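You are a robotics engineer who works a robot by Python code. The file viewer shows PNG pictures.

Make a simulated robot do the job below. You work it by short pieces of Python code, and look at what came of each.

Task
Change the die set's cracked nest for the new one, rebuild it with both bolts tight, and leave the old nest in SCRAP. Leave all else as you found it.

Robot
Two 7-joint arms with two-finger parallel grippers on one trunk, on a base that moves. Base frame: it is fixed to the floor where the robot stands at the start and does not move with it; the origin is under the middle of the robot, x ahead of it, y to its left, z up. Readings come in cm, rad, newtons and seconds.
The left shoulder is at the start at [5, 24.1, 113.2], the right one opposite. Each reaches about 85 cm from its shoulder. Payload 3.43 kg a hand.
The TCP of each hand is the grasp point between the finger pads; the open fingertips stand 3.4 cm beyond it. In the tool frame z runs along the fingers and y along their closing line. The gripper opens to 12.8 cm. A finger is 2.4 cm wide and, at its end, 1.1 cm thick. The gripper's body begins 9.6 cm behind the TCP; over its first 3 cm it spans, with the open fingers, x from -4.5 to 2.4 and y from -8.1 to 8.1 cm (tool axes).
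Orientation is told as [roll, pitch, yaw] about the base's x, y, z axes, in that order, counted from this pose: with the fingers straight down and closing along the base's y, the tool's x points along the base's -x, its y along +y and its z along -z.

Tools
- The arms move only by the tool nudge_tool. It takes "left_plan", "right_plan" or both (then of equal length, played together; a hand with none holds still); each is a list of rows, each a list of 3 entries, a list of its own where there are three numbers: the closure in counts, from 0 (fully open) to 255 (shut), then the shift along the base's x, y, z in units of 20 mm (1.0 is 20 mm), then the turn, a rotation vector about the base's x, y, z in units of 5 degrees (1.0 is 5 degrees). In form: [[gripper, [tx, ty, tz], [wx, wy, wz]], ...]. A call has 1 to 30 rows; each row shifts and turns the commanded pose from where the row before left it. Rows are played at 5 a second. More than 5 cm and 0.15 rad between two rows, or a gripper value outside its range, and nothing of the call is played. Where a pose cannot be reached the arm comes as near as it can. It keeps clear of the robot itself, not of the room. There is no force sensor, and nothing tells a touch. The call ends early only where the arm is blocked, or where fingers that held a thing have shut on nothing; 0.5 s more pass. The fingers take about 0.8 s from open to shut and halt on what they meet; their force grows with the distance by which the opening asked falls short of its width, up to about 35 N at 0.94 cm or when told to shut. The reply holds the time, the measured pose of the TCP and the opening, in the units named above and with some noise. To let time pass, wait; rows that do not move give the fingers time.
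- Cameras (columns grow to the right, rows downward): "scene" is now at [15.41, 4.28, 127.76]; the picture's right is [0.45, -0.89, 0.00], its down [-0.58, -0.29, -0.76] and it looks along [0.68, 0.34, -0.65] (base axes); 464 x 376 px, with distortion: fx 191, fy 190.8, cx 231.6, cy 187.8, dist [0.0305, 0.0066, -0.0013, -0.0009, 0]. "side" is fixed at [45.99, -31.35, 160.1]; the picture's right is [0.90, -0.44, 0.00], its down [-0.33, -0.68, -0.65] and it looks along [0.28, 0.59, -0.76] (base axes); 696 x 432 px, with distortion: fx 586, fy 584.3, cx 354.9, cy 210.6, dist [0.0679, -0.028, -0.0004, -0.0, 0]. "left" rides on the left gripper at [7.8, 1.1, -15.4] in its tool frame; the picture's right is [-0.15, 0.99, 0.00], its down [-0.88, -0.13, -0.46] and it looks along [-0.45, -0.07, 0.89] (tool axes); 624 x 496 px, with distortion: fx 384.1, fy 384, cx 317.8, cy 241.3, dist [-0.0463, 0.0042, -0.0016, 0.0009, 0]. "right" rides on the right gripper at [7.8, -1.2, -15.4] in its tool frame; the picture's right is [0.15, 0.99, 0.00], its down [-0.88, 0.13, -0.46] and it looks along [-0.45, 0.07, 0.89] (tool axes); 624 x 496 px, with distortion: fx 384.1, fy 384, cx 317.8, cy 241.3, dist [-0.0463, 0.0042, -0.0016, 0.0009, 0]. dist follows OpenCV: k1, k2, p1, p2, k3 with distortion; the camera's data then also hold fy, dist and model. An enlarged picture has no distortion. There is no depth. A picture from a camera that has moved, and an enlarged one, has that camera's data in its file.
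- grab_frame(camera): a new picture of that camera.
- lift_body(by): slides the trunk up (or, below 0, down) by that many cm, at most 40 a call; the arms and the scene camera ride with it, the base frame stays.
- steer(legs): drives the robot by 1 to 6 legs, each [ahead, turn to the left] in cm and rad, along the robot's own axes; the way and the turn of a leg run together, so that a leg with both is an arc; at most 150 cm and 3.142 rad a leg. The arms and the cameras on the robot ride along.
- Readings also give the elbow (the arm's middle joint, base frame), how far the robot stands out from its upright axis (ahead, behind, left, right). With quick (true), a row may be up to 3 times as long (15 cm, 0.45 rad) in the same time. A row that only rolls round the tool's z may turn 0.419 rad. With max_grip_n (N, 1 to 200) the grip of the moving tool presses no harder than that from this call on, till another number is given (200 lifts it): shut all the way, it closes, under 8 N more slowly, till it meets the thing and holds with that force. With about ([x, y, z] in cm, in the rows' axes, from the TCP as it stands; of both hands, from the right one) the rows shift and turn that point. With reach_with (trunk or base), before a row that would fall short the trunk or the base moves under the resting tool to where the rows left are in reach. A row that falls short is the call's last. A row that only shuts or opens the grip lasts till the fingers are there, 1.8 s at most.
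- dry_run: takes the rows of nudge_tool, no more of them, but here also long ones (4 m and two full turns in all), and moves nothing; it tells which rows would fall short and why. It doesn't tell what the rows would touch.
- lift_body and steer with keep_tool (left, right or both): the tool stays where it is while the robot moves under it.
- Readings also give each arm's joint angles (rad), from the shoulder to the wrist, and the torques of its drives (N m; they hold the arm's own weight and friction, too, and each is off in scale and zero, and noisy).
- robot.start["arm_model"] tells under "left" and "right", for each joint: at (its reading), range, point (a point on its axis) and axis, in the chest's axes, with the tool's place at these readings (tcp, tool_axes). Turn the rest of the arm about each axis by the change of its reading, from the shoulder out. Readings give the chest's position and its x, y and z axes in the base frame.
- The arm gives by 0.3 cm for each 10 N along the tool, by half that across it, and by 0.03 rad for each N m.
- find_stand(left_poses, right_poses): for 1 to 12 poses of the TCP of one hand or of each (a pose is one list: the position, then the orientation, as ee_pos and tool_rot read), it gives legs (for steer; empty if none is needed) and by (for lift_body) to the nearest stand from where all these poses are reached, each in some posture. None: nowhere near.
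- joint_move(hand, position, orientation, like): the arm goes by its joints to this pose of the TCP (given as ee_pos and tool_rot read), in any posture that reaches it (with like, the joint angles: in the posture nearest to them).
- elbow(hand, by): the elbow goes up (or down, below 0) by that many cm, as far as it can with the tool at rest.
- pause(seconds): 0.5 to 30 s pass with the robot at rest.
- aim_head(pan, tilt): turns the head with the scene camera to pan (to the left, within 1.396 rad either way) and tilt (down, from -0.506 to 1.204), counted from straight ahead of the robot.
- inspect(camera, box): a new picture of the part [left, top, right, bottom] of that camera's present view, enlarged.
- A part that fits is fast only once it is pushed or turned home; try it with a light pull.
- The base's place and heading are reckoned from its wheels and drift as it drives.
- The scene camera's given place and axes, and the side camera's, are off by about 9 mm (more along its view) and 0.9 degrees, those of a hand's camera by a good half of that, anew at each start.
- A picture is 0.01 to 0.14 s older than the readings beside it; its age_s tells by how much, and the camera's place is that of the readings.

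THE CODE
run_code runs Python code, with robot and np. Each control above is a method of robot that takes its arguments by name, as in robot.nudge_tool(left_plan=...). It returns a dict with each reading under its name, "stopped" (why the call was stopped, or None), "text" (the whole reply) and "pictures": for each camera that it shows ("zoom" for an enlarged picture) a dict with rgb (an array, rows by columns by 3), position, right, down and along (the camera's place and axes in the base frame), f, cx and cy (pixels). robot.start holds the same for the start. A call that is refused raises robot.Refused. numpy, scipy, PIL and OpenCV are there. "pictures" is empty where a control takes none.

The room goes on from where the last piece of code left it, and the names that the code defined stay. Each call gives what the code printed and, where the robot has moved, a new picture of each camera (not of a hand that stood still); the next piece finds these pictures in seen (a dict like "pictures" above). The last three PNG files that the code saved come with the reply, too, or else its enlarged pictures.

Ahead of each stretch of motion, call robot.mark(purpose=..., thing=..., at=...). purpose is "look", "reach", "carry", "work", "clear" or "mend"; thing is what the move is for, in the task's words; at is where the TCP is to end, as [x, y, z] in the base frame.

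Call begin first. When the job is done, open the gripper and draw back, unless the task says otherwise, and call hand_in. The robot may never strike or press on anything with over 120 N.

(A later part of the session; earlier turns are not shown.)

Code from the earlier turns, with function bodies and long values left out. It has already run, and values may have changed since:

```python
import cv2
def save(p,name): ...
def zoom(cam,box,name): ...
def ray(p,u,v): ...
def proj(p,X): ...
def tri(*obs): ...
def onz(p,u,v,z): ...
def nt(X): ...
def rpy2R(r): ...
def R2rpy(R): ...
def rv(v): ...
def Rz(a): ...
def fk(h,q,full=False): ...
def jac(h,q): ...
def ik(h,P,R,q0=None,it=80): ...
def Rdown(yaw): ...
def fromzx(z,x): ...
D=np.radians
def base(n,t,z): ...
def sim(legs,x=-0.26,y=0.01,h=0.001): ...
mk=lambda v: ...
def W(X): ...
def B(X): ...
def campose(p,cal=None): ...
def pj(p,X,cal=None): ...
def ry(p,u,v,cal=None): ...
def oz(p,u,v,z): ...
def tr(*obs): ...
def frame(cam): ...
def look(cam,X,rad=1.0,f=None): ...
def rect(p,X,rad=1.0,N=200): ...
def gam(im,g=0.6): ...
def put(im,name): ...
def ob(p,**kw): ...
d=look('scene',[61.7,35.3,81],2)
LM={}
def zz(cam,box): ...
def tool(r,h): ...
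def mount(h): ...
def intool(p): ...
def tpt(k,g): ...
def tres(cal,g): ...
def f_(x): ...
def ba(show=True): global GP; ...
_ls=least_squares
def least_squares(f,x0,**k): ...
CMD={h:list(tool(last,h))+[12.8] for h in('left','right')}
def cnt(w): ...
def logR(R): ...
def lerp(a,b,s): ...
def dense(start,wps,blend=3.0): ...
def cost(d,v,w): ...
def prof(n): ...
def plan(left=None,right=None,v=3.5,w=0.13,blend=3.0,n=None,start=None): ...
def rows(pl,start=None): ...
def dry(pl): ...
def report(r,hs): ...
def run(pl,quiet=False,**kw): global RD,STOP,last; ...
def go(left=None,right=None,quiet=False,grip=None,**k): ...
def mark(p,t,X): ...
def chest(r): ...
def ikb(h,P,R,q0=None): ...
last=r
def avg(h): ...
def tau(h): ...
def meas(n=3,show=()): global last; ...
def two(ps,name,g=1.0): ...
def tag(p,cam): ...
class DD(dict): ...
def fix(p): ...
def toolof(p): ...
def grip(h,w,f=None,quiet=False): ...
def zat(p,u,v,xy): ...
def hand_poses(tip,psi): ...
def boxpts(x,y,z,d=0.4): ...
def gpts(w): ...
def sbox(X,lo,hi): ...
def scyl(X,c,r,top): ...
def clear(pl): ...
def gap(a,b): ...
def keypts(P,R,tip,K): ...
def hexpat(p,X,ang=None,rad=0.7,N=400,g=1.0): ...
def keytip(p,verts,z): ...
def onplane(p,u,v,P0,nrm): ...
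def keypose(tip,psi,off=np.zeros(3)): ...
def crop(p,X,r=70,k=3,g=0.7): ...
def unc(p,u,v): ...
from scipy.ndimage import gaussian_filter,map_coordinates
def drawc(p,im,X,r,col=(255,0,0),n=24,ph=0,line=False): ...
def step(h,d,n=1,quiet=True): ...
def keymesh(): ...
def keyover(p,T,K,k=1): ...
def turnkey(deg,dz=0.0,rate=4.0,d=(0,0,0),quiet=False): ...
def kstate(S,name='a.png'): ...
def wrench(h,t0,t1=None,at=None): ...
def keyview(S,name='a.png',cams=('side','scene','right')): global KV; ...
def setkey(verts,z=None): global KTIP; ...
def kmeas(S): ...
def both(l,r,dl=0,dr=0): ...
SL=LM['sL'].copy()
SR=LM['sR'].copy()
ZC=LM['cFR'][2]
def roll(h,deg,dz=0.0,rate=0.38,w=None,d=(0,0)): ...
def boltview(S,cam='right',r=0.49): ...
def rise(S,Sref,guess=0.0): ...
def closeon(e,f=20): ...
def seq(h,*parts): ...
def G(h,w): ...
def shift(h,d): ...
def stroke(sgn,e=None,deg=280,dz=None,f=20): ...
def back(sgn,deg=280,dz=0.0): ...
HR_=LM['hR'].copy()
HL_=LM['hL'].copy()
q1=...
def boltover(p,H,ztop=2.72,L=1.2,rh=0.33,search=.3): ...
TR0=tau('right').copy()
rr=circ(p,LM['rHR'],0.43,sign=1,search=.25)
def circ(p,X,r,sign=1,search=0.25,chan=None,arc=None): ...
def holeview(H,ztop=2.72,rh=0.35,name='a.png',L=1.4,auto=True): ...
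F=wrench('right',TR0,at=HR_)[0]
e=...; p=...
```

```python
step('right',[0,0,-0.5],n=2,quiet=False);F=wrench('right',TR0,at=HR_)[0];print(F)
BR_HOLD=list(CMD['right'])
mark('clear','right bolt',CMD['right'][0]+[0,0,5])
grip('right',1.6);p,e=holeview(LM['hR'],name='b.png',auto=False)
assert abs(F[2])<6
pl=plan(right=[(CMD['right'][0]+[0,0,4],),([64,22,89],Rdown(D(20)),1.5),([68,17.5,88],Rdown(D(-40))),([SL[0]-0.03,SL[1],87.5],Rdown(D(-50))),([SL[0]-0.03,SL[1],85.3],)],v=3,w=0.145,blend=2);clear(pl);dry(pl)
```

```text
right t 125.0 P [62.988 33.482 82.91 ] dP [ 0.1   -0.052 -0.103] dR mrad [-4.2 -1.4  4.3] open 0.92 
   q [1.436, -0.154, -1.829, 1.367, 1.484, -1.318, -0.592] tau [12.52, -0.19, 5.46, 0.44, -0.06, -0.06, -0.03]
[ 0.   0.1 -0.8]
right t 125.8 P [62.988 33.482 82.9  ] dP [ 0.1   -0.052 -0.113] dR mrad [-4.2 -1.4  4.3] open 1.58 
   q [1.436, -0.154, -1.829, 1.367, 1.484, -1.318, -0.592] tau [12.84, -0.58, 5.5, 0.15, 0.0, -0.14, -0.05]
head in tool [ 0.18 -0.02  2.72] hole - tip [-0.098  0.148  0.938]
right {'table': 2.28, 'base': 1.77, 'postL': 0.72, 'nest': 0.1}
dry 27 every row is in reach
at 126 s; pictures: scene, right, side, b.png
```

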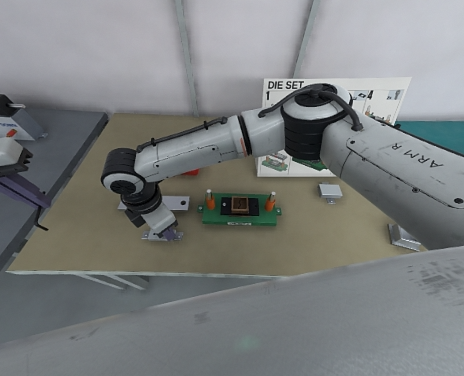

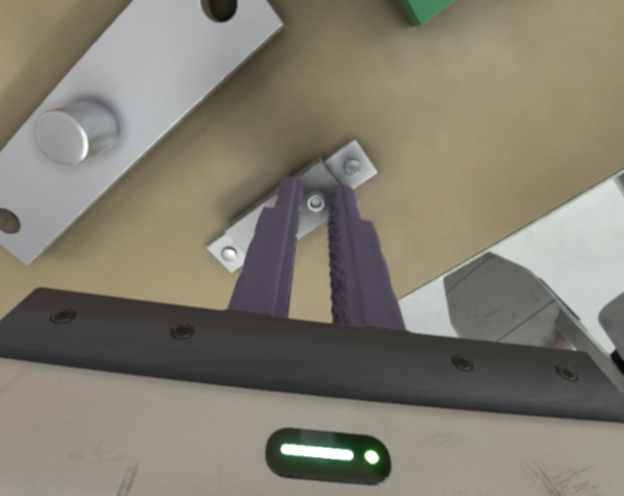

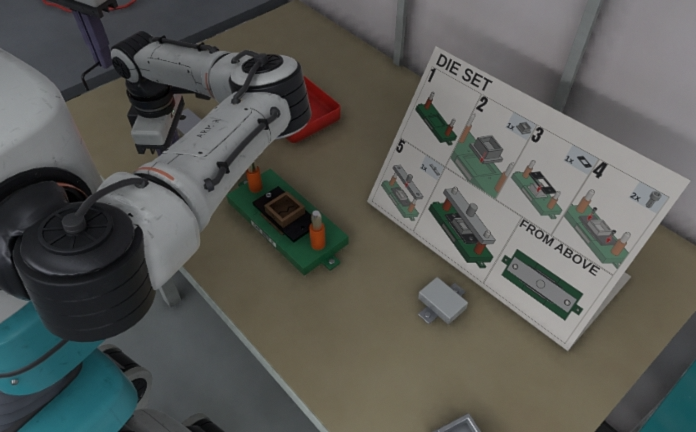

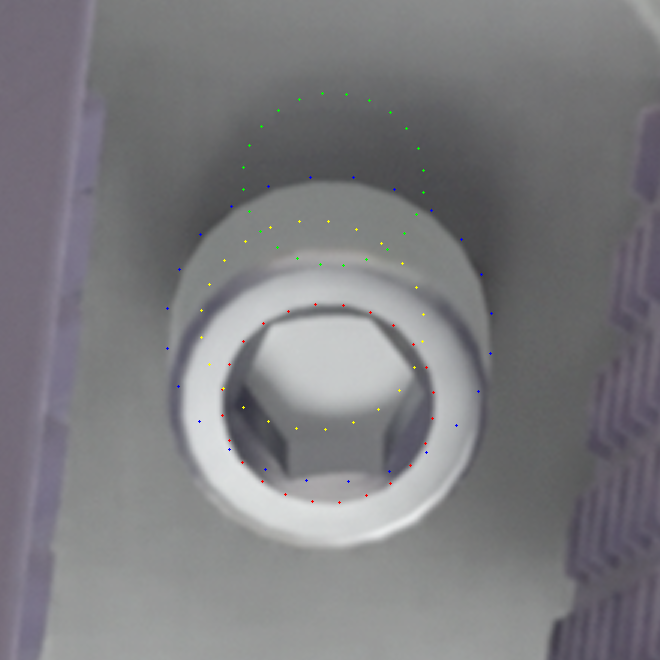

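```python
pH1=p
mark('reach','left bolt',[SL[0],SL[1],84.45]);run(pl)
r1=look('right',SL,1);r2=look('right',LM['bFL'],1);r3=look('right',LM['cFR']+[1.5,.5,0],1);r4=look('right',HR_+[0,0,.7],1)
two([p for p in(r1,r2) if p],'a.png',.7);two([p for p in(r3,r4) if p],'b.png',.7)
r5=look('scene',HR_,1);put(crop(r5,HR_+[0,2,0],r=100,k=3),'c.png')
```

```text
right t 131.7 P [72.09  18.338 85.19 ] dP [ 0.05  0.07 -0.11] dR mrad [5.4 4.5 0.2] open 1.58 
   q [1.473, 0.37, -1.773, 1.676, 1.457, -1.34, 2.419] tau [13.98, 0.83, 5.76, 0.75, -0.05, -0.04, -0.01]
at 132 s; pictures: scene, right, side, a.png, b.png, c.png
```

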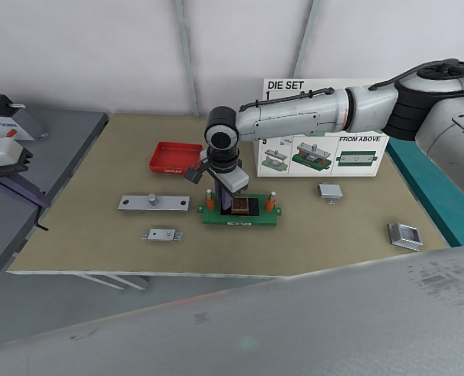

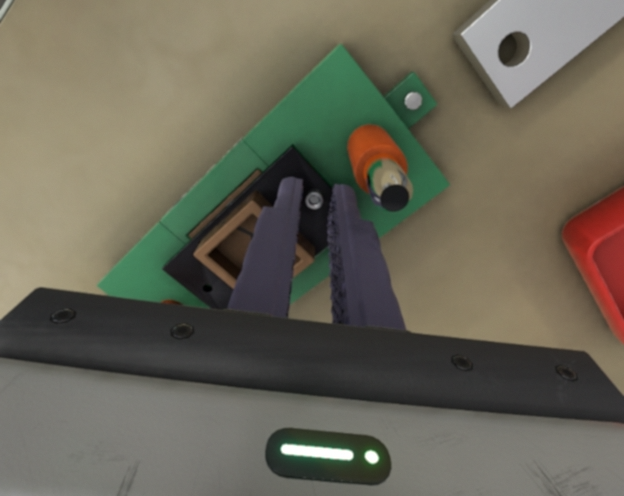

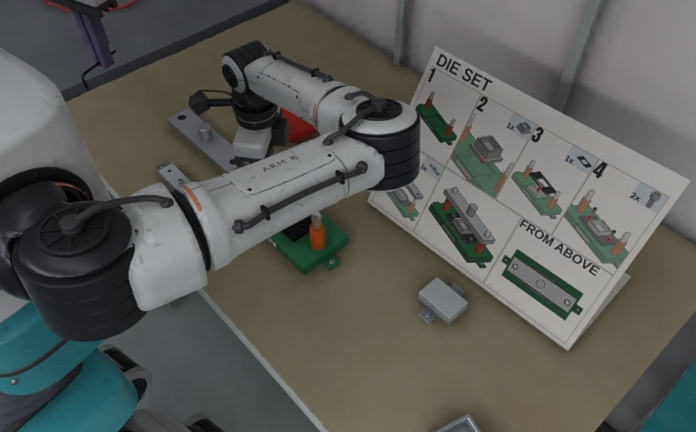

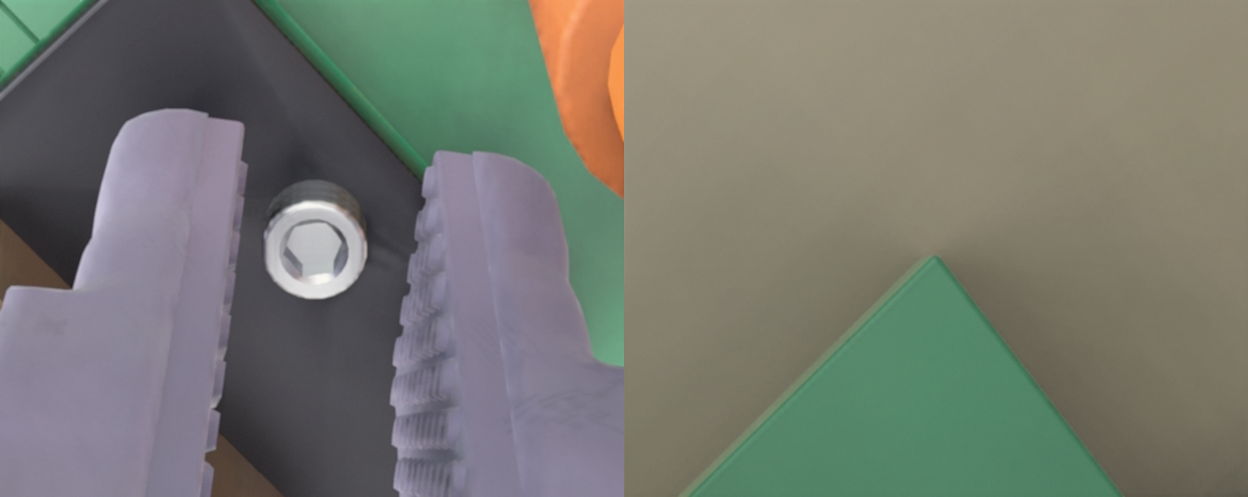

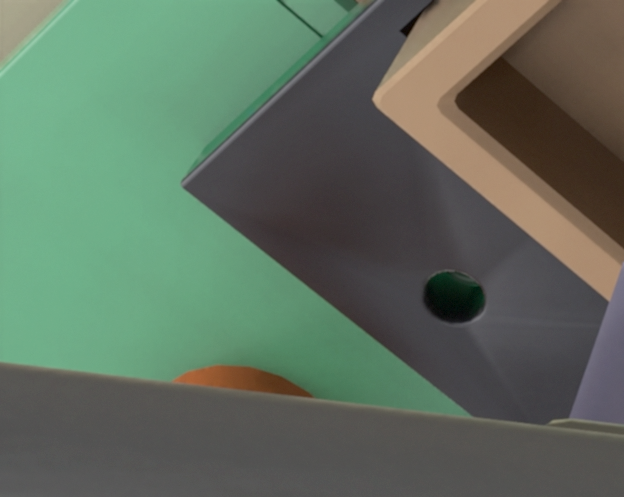

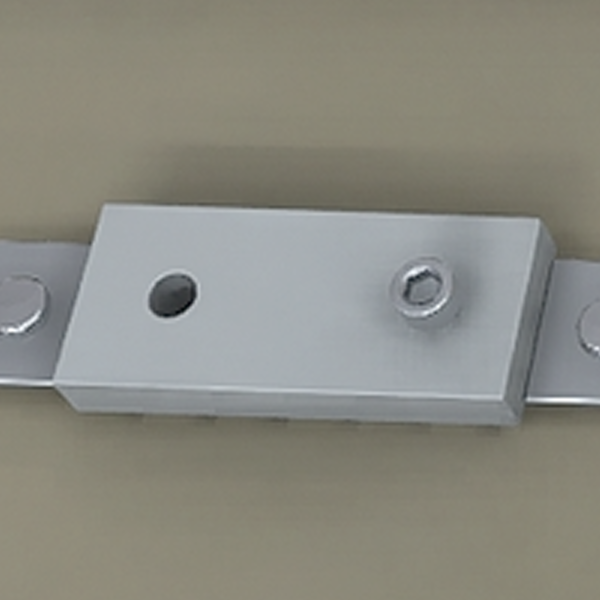

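```python
ob(r1,sL=(316,249.5));ob(r2,bFL=(935-624,257));ob(r3,cFR=(180,183));ba(False)
P,R=toolof(fix(r1));tipc=P+R@[0,0,3.4];d_=np.array([SL[0],SL[1],ZC+0.07])-tipc;print(d_)
print('first bolt head',tr((fix(pH1),*unc(pH1,329,403)),(fix(d) and r5,*unc(r5,421,286))))
go(right=[(CMD['right'][0]+d_,None,1.5)],n=2);ZG=CMD['right'][0][2]
mark('work','left bolt',CMD['right'][0]+[0,0,.5])
DE=np.array([-0.07,-0.02]);hh=0.015;ims=[];im2=[]
for k in range(4):
    i2,e2,v=boltview(SL+[0,0,hh]);ims.append(cv2.resize(i2,(300,300)))
    dg=290 if k==0 else 302
    stroke(1,e2,deg=dg);hh+=dg/3600;im2.append(cv2.resize(boltview(SL+[0,0,hh])[0],(300,300)))
    back(1,302,dz=min(0,ZG+0.04*(k+1)-CMD['right'][0][2]))
i2,e2,v=boltview(SL+[0,0,hh]);TR0=tau('right').copy()
put(np.vstack([np.hstack(ims),np.hstack(im2)]),'a.png');put(i2,'b.png')
```

```text
cost 60.3 n 311 outliers [('right', 0, 'bFL', array([-1.2,  3.2]))] GP [1.174 0.068 3.384]
left [0.346 0.344 0.629] [ 2.059 -1.354  3.486  1.073] sd [0.021 0.03  0.054]
right [ 0.223  0.489 -0.921] [-7.121 -5.196  0.735 -0.471] sd [0.016 0.031 0.063]
scene [-0.136  0.724 -0.327] [ -2.674   8.285 -19.138   0.473] sd [0.143 0.247 0.234]
side [ 0.452 -0.289  0.654] [-6.17   6.237 -5.168 -0.072] sd [0.261 0.309 0.417]
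[-0.    -0.066 -0.75 ]
first bolt head (array([63.011, 33.438, 79.923]), [0.007, 0.007])
right t 132.4 P [72.034 18.114 84.47 ] dP [-0.006 -0.087 -0.08 ] dR mrad [5.4 4.5 0.2] open 1.58 
   q [1.461, 0.372, -1.78, 1.672, 1.443, -1.33, 2.416] tau [13.49, 0.79, 5.58, 0.4, -0.02, -0.19, -0.03]
  bolt in tool [0.09 0.02 2.94] world [-0.04  0.08  0.  ] score 8.2
stroke t 137.1 open 0.88 dP [ 0.03 -0.01 -0.02] q7 -2.62 tau [13.35, 0.82, 5.77, 0.35, -0.02, -0.03, -0.1]
  bolt in tool [-0.01 -0.02  3.01] world [-0.02  0.01 -0.  ] score 5.9
  bolt in tool [ 0.   -0.03  2.94] world [-0.02 -0.01  0.  ] score 8.0
stroke t 145.7 open 0.89 dP [ 0.06 -0.09 -0.  ] q7 -2.628 tau [13.73, -0.56, 6.75, -0.55, -0.12, 0.42, -0.03]
  bolt in tool [ 0.01 -0.03  2.96] world [-0.02  0.02 -0.  ] score 5.8
  bolt in tool [-0.02  0.    2.92] world [ 0.01 -0.01 -0.  ] score 8.1
stroke t 154.6 open 0.85 dP [ 0.07 -0.01  0.12] q7 -2.625 tau [14.09, -0.09, 5.9, -0.32, 0.12, -0.14, -0.08]
  bolt in tool [-0.06 -0.04  3.03] world [-0.07 -0.04 -0.  ] score 5.8
  bolt in tool [-0.04  0.01  3.04] world [ 0.03 -0.03 -0.  ] score 8.3
stroke t 163.9 open 0.86 dP [0.07 0.03 0.13] q7 -2.63 tau [14.1, 0.54, 5.98, -1.18, -0.52, -0.14, -0.08]
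  bolt in tool [-0.02 -0.04  2.97] world [-0.05  0.01 -0.  ] score 5.7
  bolt in tool [-0.01 -0.02  3.01] world [-0.01 -0.01 -0.  ] score 8.1
at 168 s; pictures: scene, right, side, a.png, b.png
```

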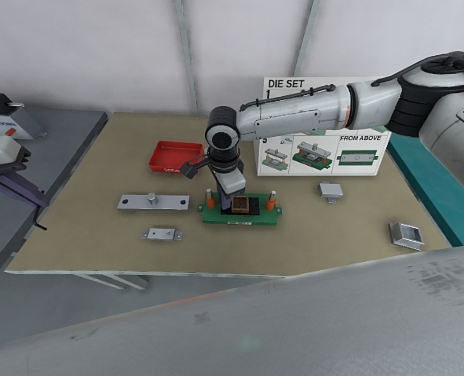

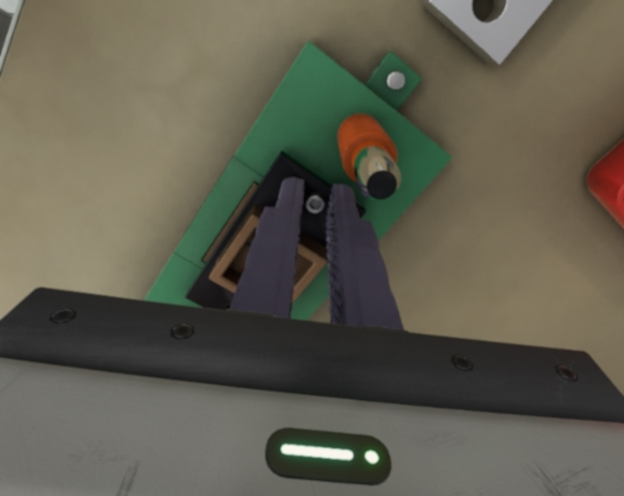

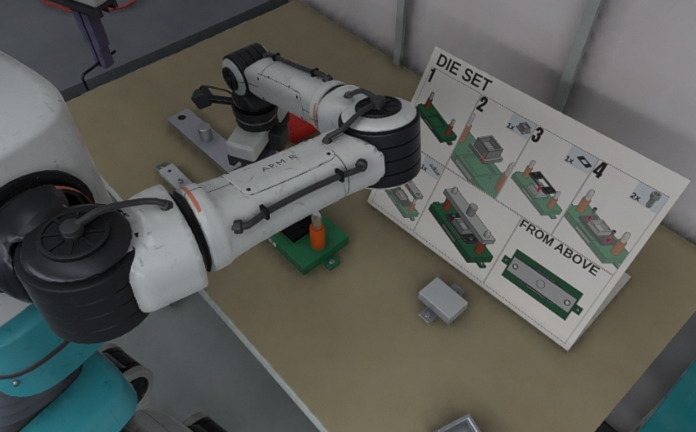

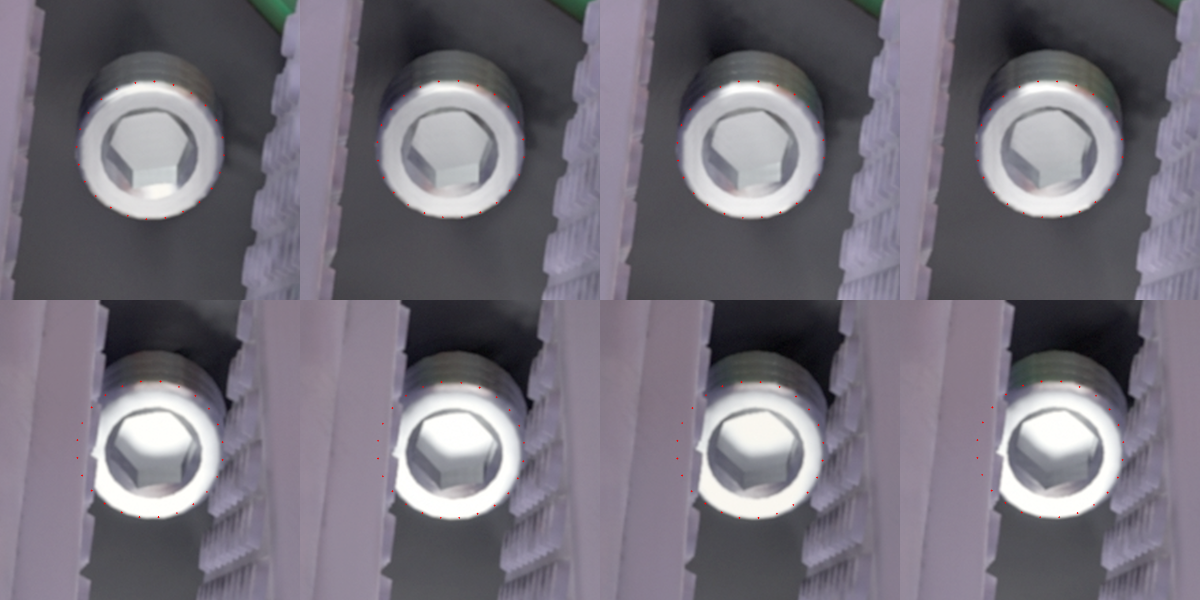

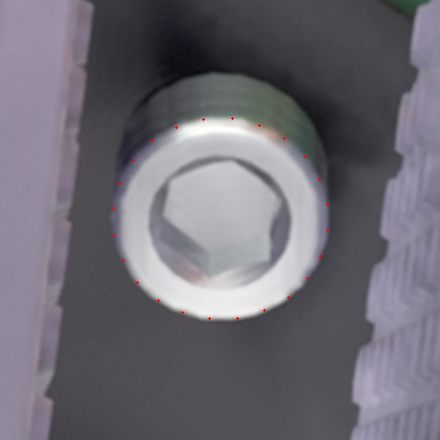

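```python
report(last,['right']);print(CMD['right'][0],last['chest position'])
dzz=84.65-toolof(v)[0][2]
r=run(seq('right',shift('right',[0,0,dzz]),G('right',0.0),lambda:roll('right',310,0.3,d=DE)),max_grip_n=20)
print(wrench('right',TR0,at=SL));p,e=holeview(np.array([SL[0],SL[1],ZC]),auto=False)
```

```text
right t 168.3 P [72.013 18.256 84.88 ] dP [ 0.002 -0.013  0.17 ] dR mrad [ 7.1  1.5 -2.4] open 1.47 
   q [1.499, 0.368, -1.803, 1.684, 1.475, -1.314, 2.637] tau [13.38, 0.82, 5.85, 0.57, -0.03, -0.01, -0.11]
[72.011 18.269 84.71 ] [23.34, 21.93, 118.63]
right t 173.3 P [72.028 18.304 84.91 ] dP [0.087 0.055 0.16 ] dR mrad [ 0.  -5.4  9.3] open 0.87 
   q [1.576, 0.342, -1.892, 1.684, 1.532, -1.253, -2.77] tau [13.51, 0.89, 6.04, -0.1, -0.06, -0.08, -0.08]
(array([ 0.4, -0.2,  0.7]), array([-0.  ,  0.02, -0.04]))
head in tool [-0.02 -0.    2.72] hole - tip [-0.039  0.015  0.807]
at 173 s; pictures: scene, right, side, a.png
```

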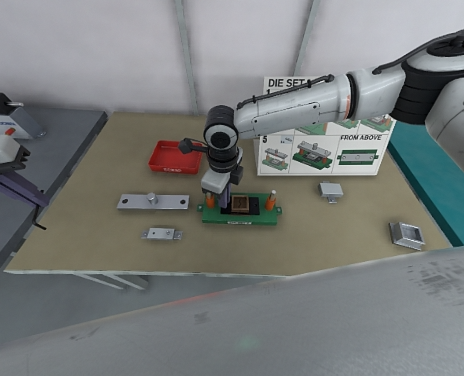

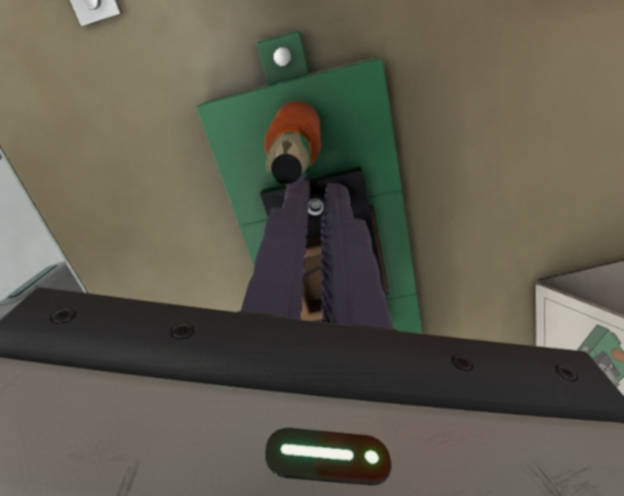

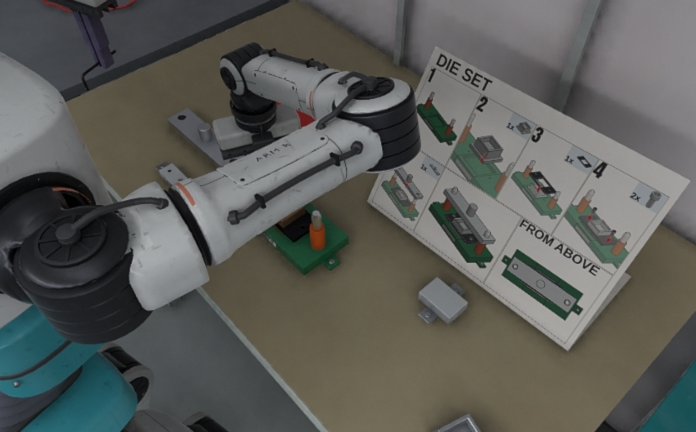

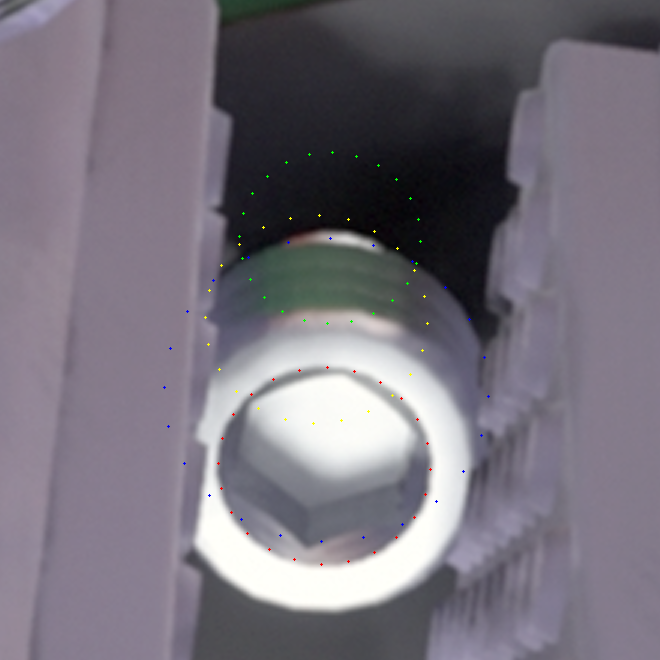

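```python
mark('carry','left bolt to the bolt holder',HL_+[0,0,3.6])
T1=tau('right').copy()
step('right',[0,0,0.35],n=1,quiet=False);F=wrench('right',T1,at=SL);print(F)
if F[0][2]<3.5:
    HL_=LM['hL'].copy();aim=HL_+[-0.1,0,-0.1]
    pl=plan(right=[(CMD['right'][0]+[0,0,3.0],),([66,18,88.3],Rdown(D(225))),([63.5,26,88],Rdown(D(185))),(aim+[0,0,8.5],Rdown(D(135))),(aim+[0,0,4.95],)],v=2.5,w=0.14,blend=1.5);clear(pl);dry(pl);run(pl)
    TR0=tau('right').copy();p,e=holeview(HL_,rh=0.37)
```

```text
right t 173.7 P [72.053 18.213 85.26 ] dP [ 0.112 -0.036  0.16 ] dR mrad [-1.3 -5.9  5.3] open 0.87 
   q [1.581, 0.347, -1.888, 1.691, 1.536, -1.258, -2.766] tau [14.03, 0.78, 5.82, -0.04, 0.05, -0.15, -0.01]
(array([-0.3, -0.3,  0.1]), array([-0.  , -0.  , -0.07]))
right {'table': 2.51, 'base': 2.16, 'postL': 1.51, 'nest': 0.66}
dry 20 every row is in reach
right t 178.1 P [63.034 37.602 84.16 ] dP [0.14  0.088 0.165] dR mrad [-2.1 -2.1  0.3] open 0.87 
   q [1.445, -0.29, -1.834, 1.168, 1.545, -1.318, -0.66] tau [12.38, -0.52, 5.08, -0.14, -0.06, -0.05, -0.1]
hole score 6.9
head in tool [-0.02 -0.01  2.72] hole - tip [-0.037  0.032 -0.279]
at 178 s; pictures: scene, right, side, a.png
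```

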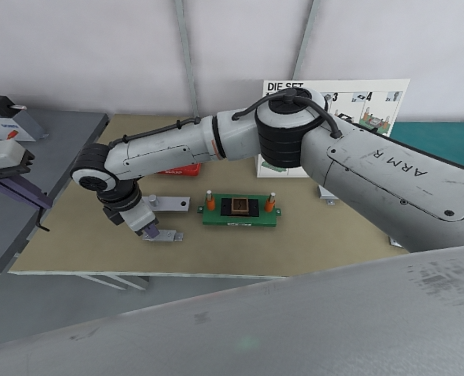

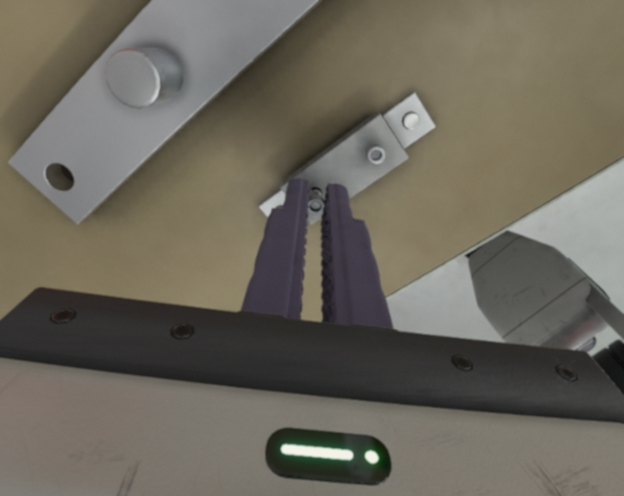

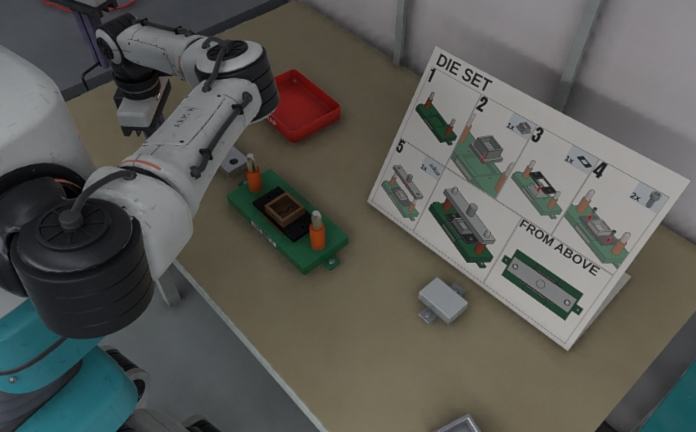

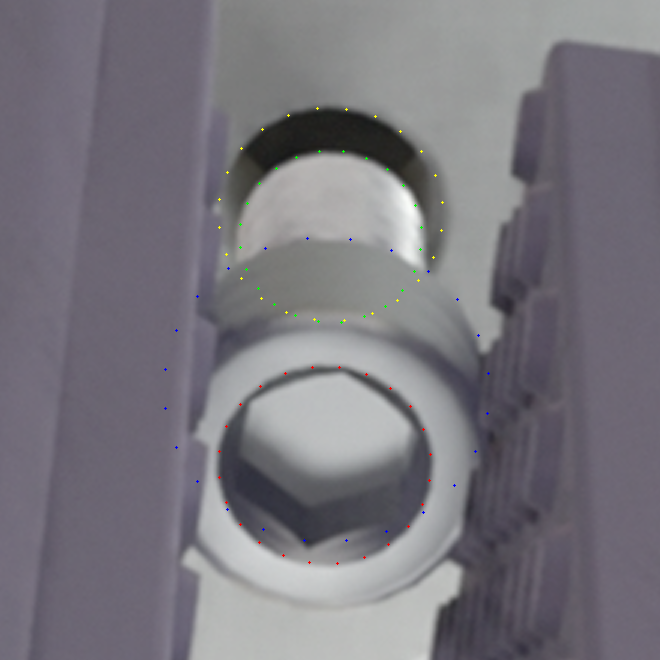

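```python
step('right',[-0.025,0.02,-0.55],n=2,quiet=False);F=wrench('right',TR0,at=HL_)[0];print(F);assert abs(F[2])<3
step('right',[0,0,-0.8],n=2,quiet=False);F=wrench('right',TR0,at=HL_)[0];print(F);p,e=holeview(HL_,name='a.png',auto=False);assert abs(F[2])<6
mark('clear','left bolt',CMD['right'][0]+[0,0,4])
grip('right',1.6);pH2,e=holeview(HL_,name='b.png',auto=False);BL_HOLD=list(CMD['right'])
DC=(LM['sL']+LM['sR'])/2;DY=np.arctan2(LM['sR'][0]-LM['sL'][0],LM['sL'][1]-LM['sR'][1]);print(DC,DY)
OFFR=np.array([0.08,0.03,0.15])
pl=plan(right=[(CMD['right'][0]+[0,0,5],None,1.6),([64,20,92],Rdown(D(105)),6),([DC[0]-.08,DC[1]-.03,91],Rdown(D(90)+DY),7.2),(np.array([DC[0],DC[1],85.3])-OFFR,)],v=3,w=0.14,blend=2.5);clear(pl);dry(pl)
mark('reach','clamp plate',[DC[0],DC[1],83.7]);run(pl)
r1=look('right',LM['cFR']+[1,.5,0],1);r2=look('right',LM['cBR']+[-1,.5,0],1) if 'cBR' in LM else look('right',LM['cFR']+[4.8,.5,0],1);r3=look('right',[SL[0],SL[1],ZC],1);r4=look('right',LM['bFR'],1)
put(np.vstack([np.hstack([gam(p['rgb'],.7) for p in(r1,r2)]),np.hstack([gam(p['rgb'],.7) for p in(r3,r4 or r3)])]),'c.png')
```

```text
right t 178.7 P [62.872 37.62  83.47 ] dP [0.003 0.085 0.025] dR mrad [ 0.  -1.4  1.3] open 0.87 
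   q [1.433, -0.297, -1.84, 1.154, 1.539, -1.311, -0.667] tau [12.75, -1.12, 5.05, -0.24, -0.07, -0.11, -0.03]
[ 0.  -0.1  0.4]
right t 179.4 P [62.946 37.587 82.85 ] dP [0.077 0.052 0.205] dR mrad [-2.1 -3.5 -0.7] open 0.87 
   q [1.419, -0.3, -1.848, 1.147, 1.531, -1.304, -0.665] tau [12.54, -1.41, 5.05, -0.11, -0.09, -0.05, -0.07]
[-0.   0.1  0.1]
head in tool [-0.02 -0.    2.72] hole - tip [ 0.048 -0.148  1.007]
right t 180.2 P [62.939 37.6   82.84 ] dP [0.07  0.065 0.195] dR mrad [-2.1 -3.5 -0.7] open 1.54 
   q [1.419, -0.3, -1.848, 1.147, 1.529, -1.302, -0.665] tau [12.61, -1.2, 5.03, -0.03, -0.01, -0.14, -0.04]
head in tool [ 0.07 -0.02  2.72] hole - tip [-0.024 -0.116  1.017]
[72.072 13.562 81.543] 0.002681812027211012
right {'table': 1.88, 'base': 1.62, 'postL': 2.1, 'nest': 0.97}
dry 16 every row is in reach
right t 184.0 P [72.19  13.484 85.31 ] dP [ 0.198 -0.048  0.16 ] dR mrad [-1.  5.  6.] open 7.28 
   q [1.567, 0.497, -1.89, 1.796, 1.501, -1.26, -0.052] tau [13.67, 0.87, 5.65, 0.41, 0.0, -0.12, -0.02]
at 184 s; pictures: scene, right, side, a.png, b.png, c.png
```

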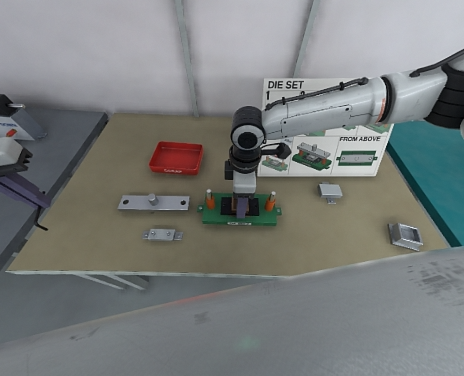

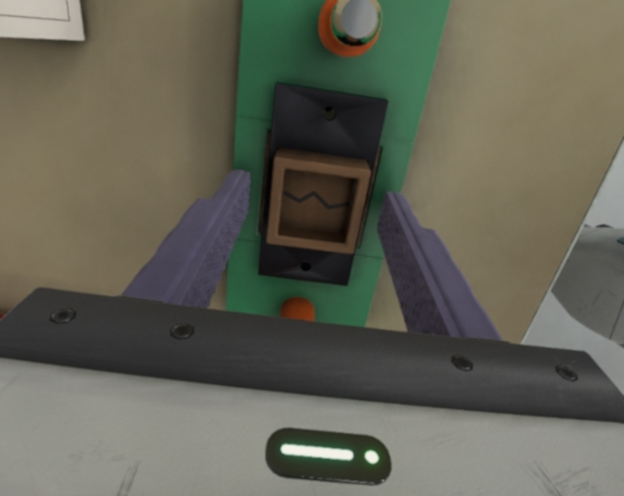

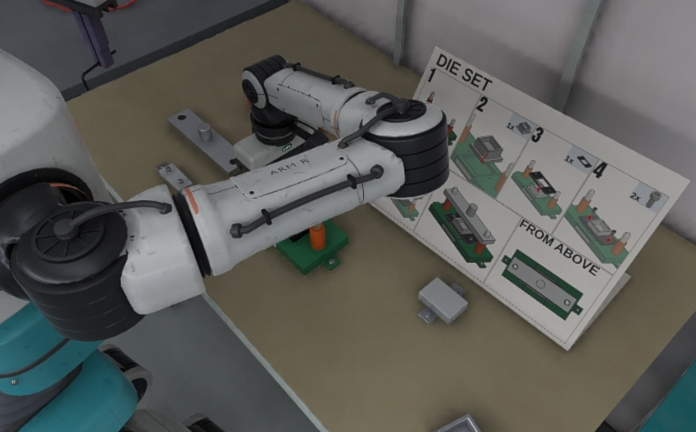

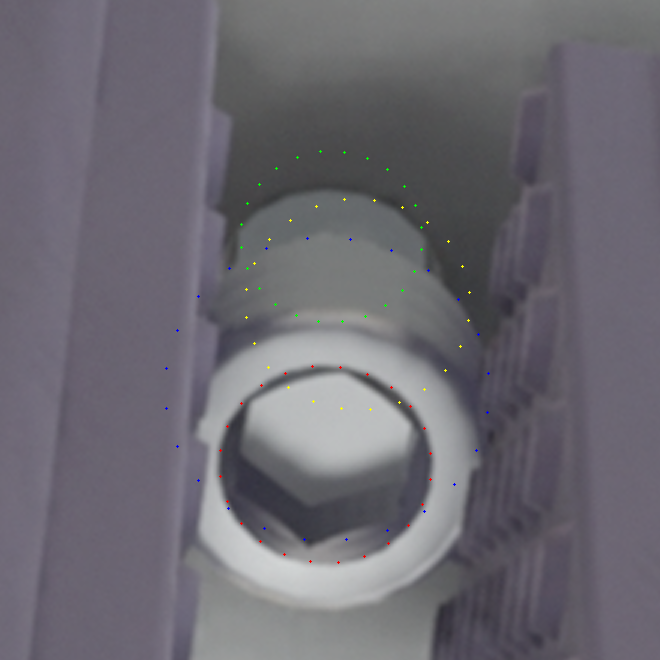

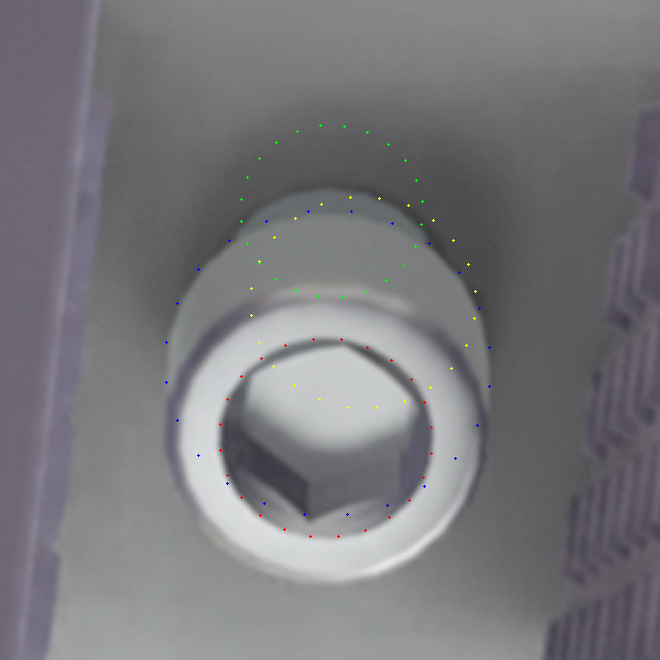

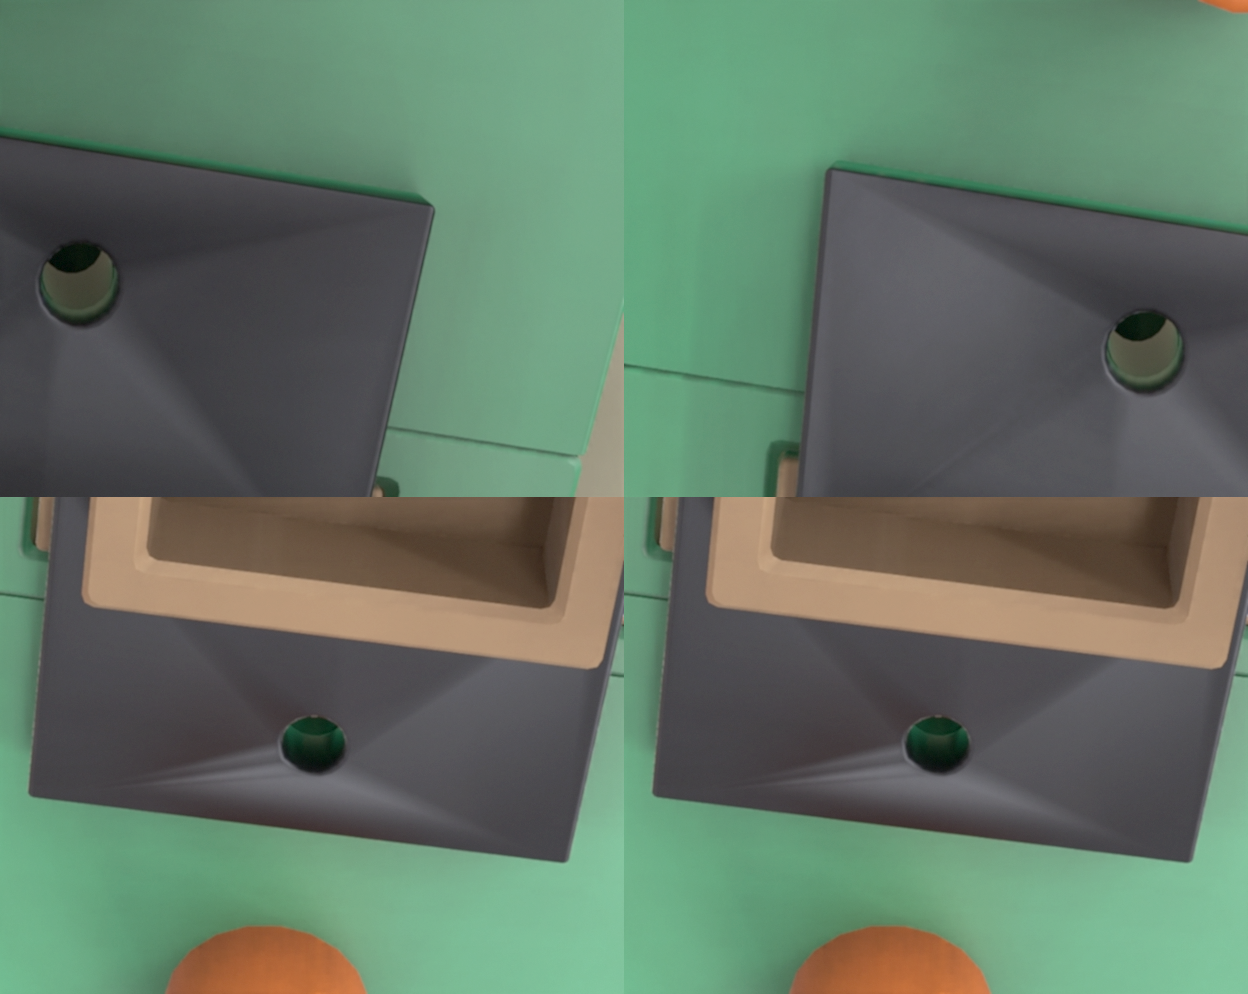

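```python
def locate(obs,sp=0.1,sr=0.003):
    """obs: (pic,X,u,v) of one stop; gives a function that corrects pictures of that stop"""
    p0=obs[0][0];c0=p0['Pn']+p0['Rn'][:,2]*17.3
    def app(p,s):
        q=dict(p);Q=rv(s[3:]);q['Pn']=c0+s[:3]+Q@(p['Pn']-c0);q['Rn']=Q@p['Rn'];q['fixed']=True;return q
    f=lambda s:np.r_[np.concatenate([(pj(app(p,s),X)[0]-[u,v])/1.5 for p,X,u,v in obs]),s[:3]/sp,s[3:]/sr]
    s=_ls(f,np.zeros(6),x_scale='jac');P,R=toolof(app(p0,s.x));h=p0['cam']
    print('locate res',np.round(s.fun[:-6]*1.5,1),'tool',P,'-cmd',P-CMD[h][0],np.round(logR(R@CMD[h][1].T)*1000,1))
    return (lambda p:app(p,s.x)),P,R
cBR=LM['cFR']+LM['cBL']-LM['cFL'];CC={'FR':LM['cFR'].copy(),'FL':LM['cFL'].copy(),'BL':LM['cBL'].copy(),'BR':cBR};CCc=np.mean(list(CC.values()),0);print(CCc)
fx,P,R=locate([(r1,CC['FR'],436,207),(r2,CC['BR'],202,168),(r3,CC['BL'],28,300),(r3,CC['FL'],569,366)])
print(oz(fx(r1),79.5,283,ZC),oz(fx(r3),313,247,ZC),'groove',oz(fx(r1),580,457,LM['bFL'][2]))
ZB=LM['bFL'][2]
d_=np.array([CCc[0],CCc[1],ZB+0.17])-(P+R@[0,0,3.4]);Rn=Rdown(D(90)+DY)@R.T@CMD['right'][1];print(d_)
go(right=[(CMD['right'][0]+d_,Rn,6.9)],v=0.8);TR0=tau('right').copy()
grip('right',0,30);CL0=list(CMD['right']);print(wrench('right',TR0,at=CCc))
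cl1=look('right',LM['cFR']+[1,.5,0],1);cl3=look('right',[SL[0],SL[1],ZC],1);two([cl1,cl3],'a.png',.7)
```

```text
[72.059 13.559 80.971]
locate res [-0.3 -0.7  1.   0.3  1.   0.2 -1.9  0.3] tool [72.116 13.499 85.218] -cmd [ 0.124 -0.033  0.068] [-0.3  6.   3.5]
[72.074  8.853 80.973] [72.058 18.232 80.973] groove [67.122  9.826 80.13 ]
[-0.037  0.061 -1.518]
right t 185.1 P [71.944 13.537 83.78 ] dP [-0.011 -0.056  0.148] dR mrad [-2.3  6.   1.5] open 6.97 
   q [1.539, 0.487, -1.906, 1.785, 1.463, -1.237, -0.031] tau [13.59, 0.99, 5.82, 0.49, 0.02, -0.21, 0.0]
right t 186.0 P [71.954 13.534 83.79 ] dP [-0.001 -0.058  0.158] dR mrad [-2.3  6.   1.5] open 5.82 
   q [1.539, 0.487, -1.904, 1.785, 1.463, -1.239, -0.031] tau [13.08, 0.33, 5.56, 0.3, 0.03, -0.12, -0.05]
(array([-0. ,  0.4, -1.4]), array([-0.01,  0.01,  0.05]))
at 186 s; pictures: scene, right, side, a.png
```

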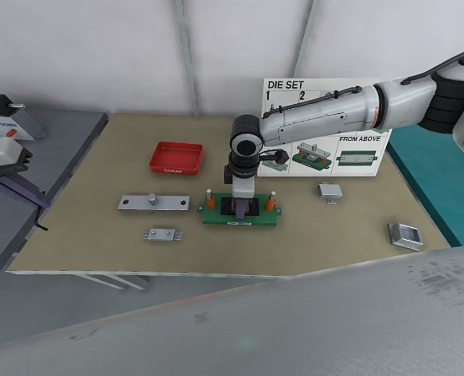

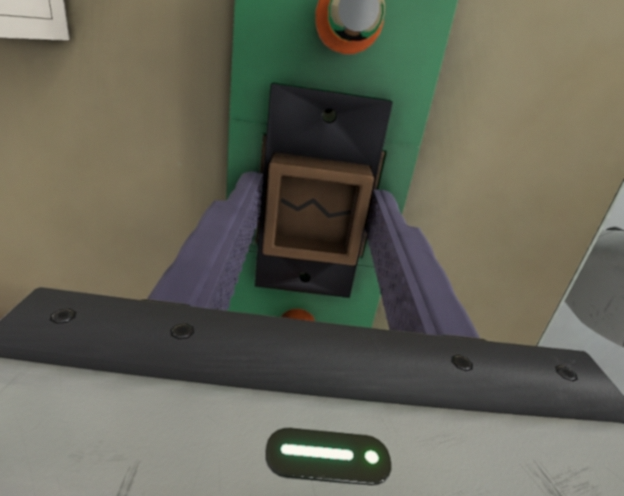

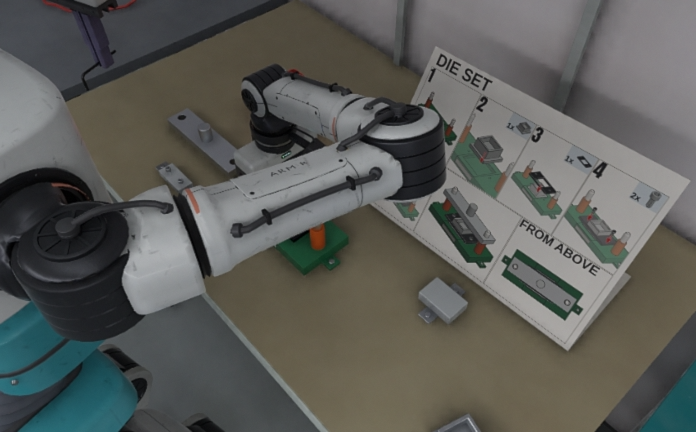

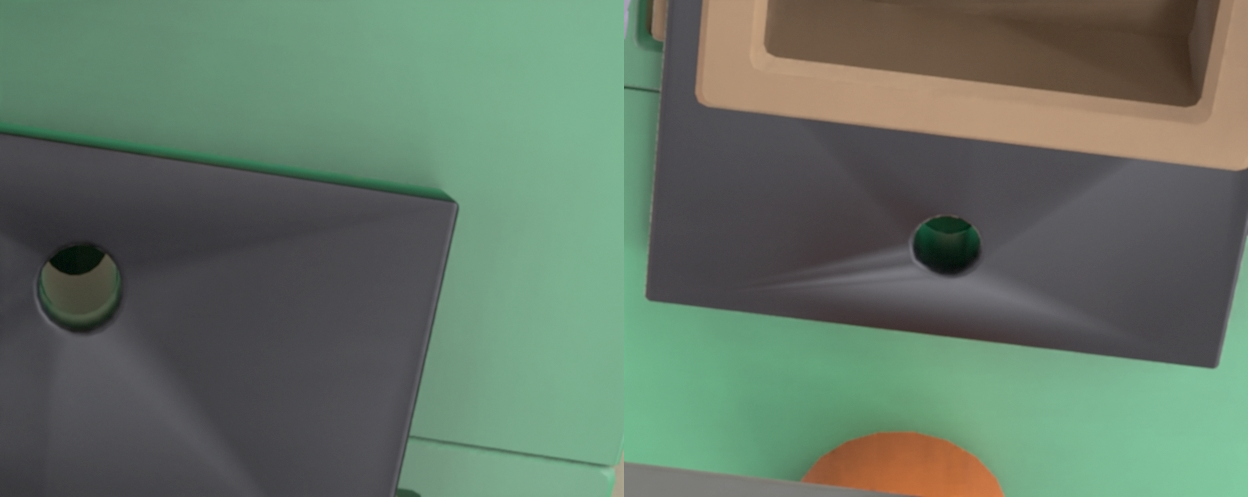

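```python
CLT=CL0[0]+[-11.5,0,-2.03]
mark('carry','clamp plate',CLT)
go(right=[(CL0[0]+[0,0,3.5],)],v=1.0)
s_=look('scene',CCc,5);put(cv2.resize(gam(s_['rgb'],.7),None,fx=2,fy=2,interpolation=cv2.INTER_CUBIC),'a.png')
```

```text
right t 187.5 P [72.056 13.525 87.19 ] dP [ 0.1   -0.068  0.058] dR mrad [-2.3  6.   1.5] open 5.82 
   q [1.6, 0.504, -1.876, 1.82, 1.52, -1.285, -0.031] tau [14.29, 0.53, 6.39, 0.13, -0.09, -0.17, -0.03]
at 188 s; pictures: scene, right, side, a.png
```

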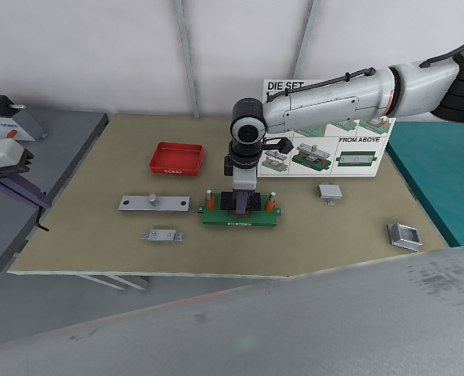

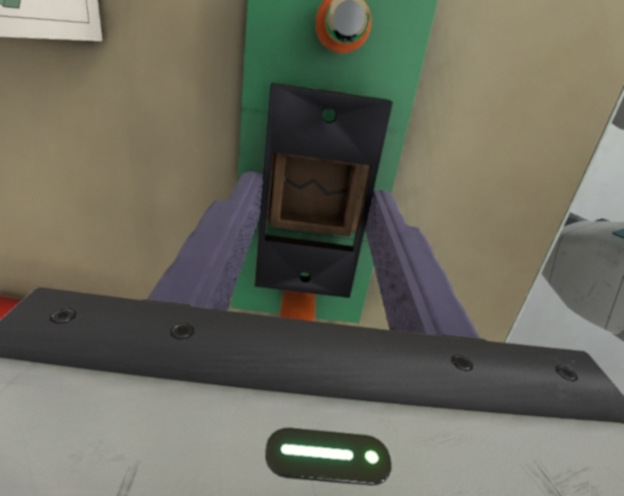

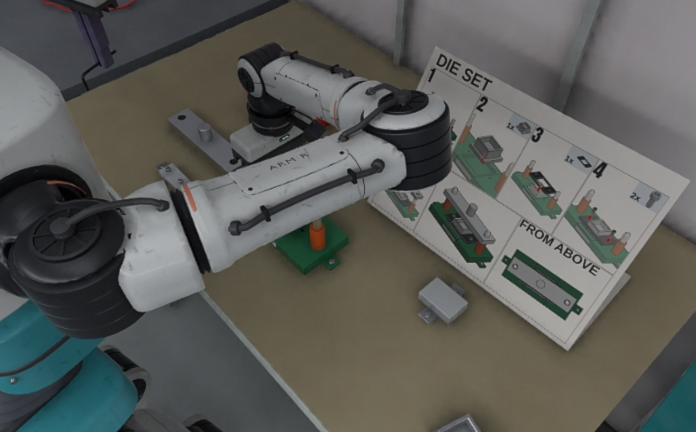

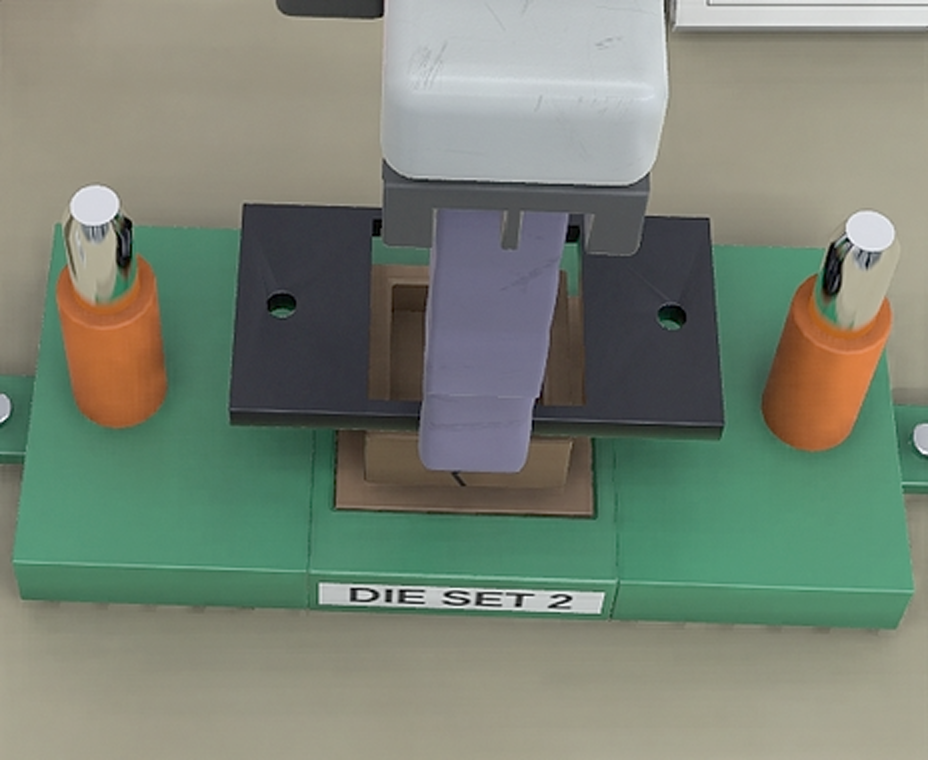

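```python
pl=plan(right=[(CL0[0]+[-11.5,0,3.5],),(CLT+[0,0,0.35],)],v=2.0,blend=1.8);run(pl);TR0=tau('right').copy()
step('right',[0,0,-0.35],n=2,quiet=False);print(wrench('right',TR0,at=CLT-[0,0,3.4]))
s1_=look('scene',[92,37,80],9);s2_=look('scene',CCc,7);put(np.hstack([cv2.resize(gam(p['rgb'],.8),None,fx=1.5,fy=1.5,interpolation=cv2.INTER_CUBIC) for p in(s1_,s2_)]),'a.png')
o1=look('right',[SR[0],SR[1]+1.5,ZB],3);o2=look('right',[SL[0],SL[1]-1.5,ZB],3);two([o1,o2],'b.png',.7)
```

```text
right t 190.1 P [60.608 13.472 82.1  ] dP [ 0.152 -0.121  0.148] dR mrad [-2.3  4.   1.5] open 5.82 
   q [1.482, 0.438, -1.976, 2.103, 1.26, -1.239, 0.382] tau [11.23, 0.13, 5.4, 1.89, -0.08, -0.15, -0.01]
right t 190.9 P [60.55  13.594 81.72 ] dP [0.095 0.001 0.118] dR mrad [-2.3  6.   1.5] open 5.82 
   q [1.475, 0.436, -1.981, 2.1, 1.251, -1.236, 0.384] tau [11.48, -0.07, 5.35, 1.39, -0.02, -0.08, -0.07]
(array([-0.1,  0.2, -0.5]), array([-0.01,  0.03,  0.05]))
at 191 s; pictures: scene, right, side, a.png, b.png
```

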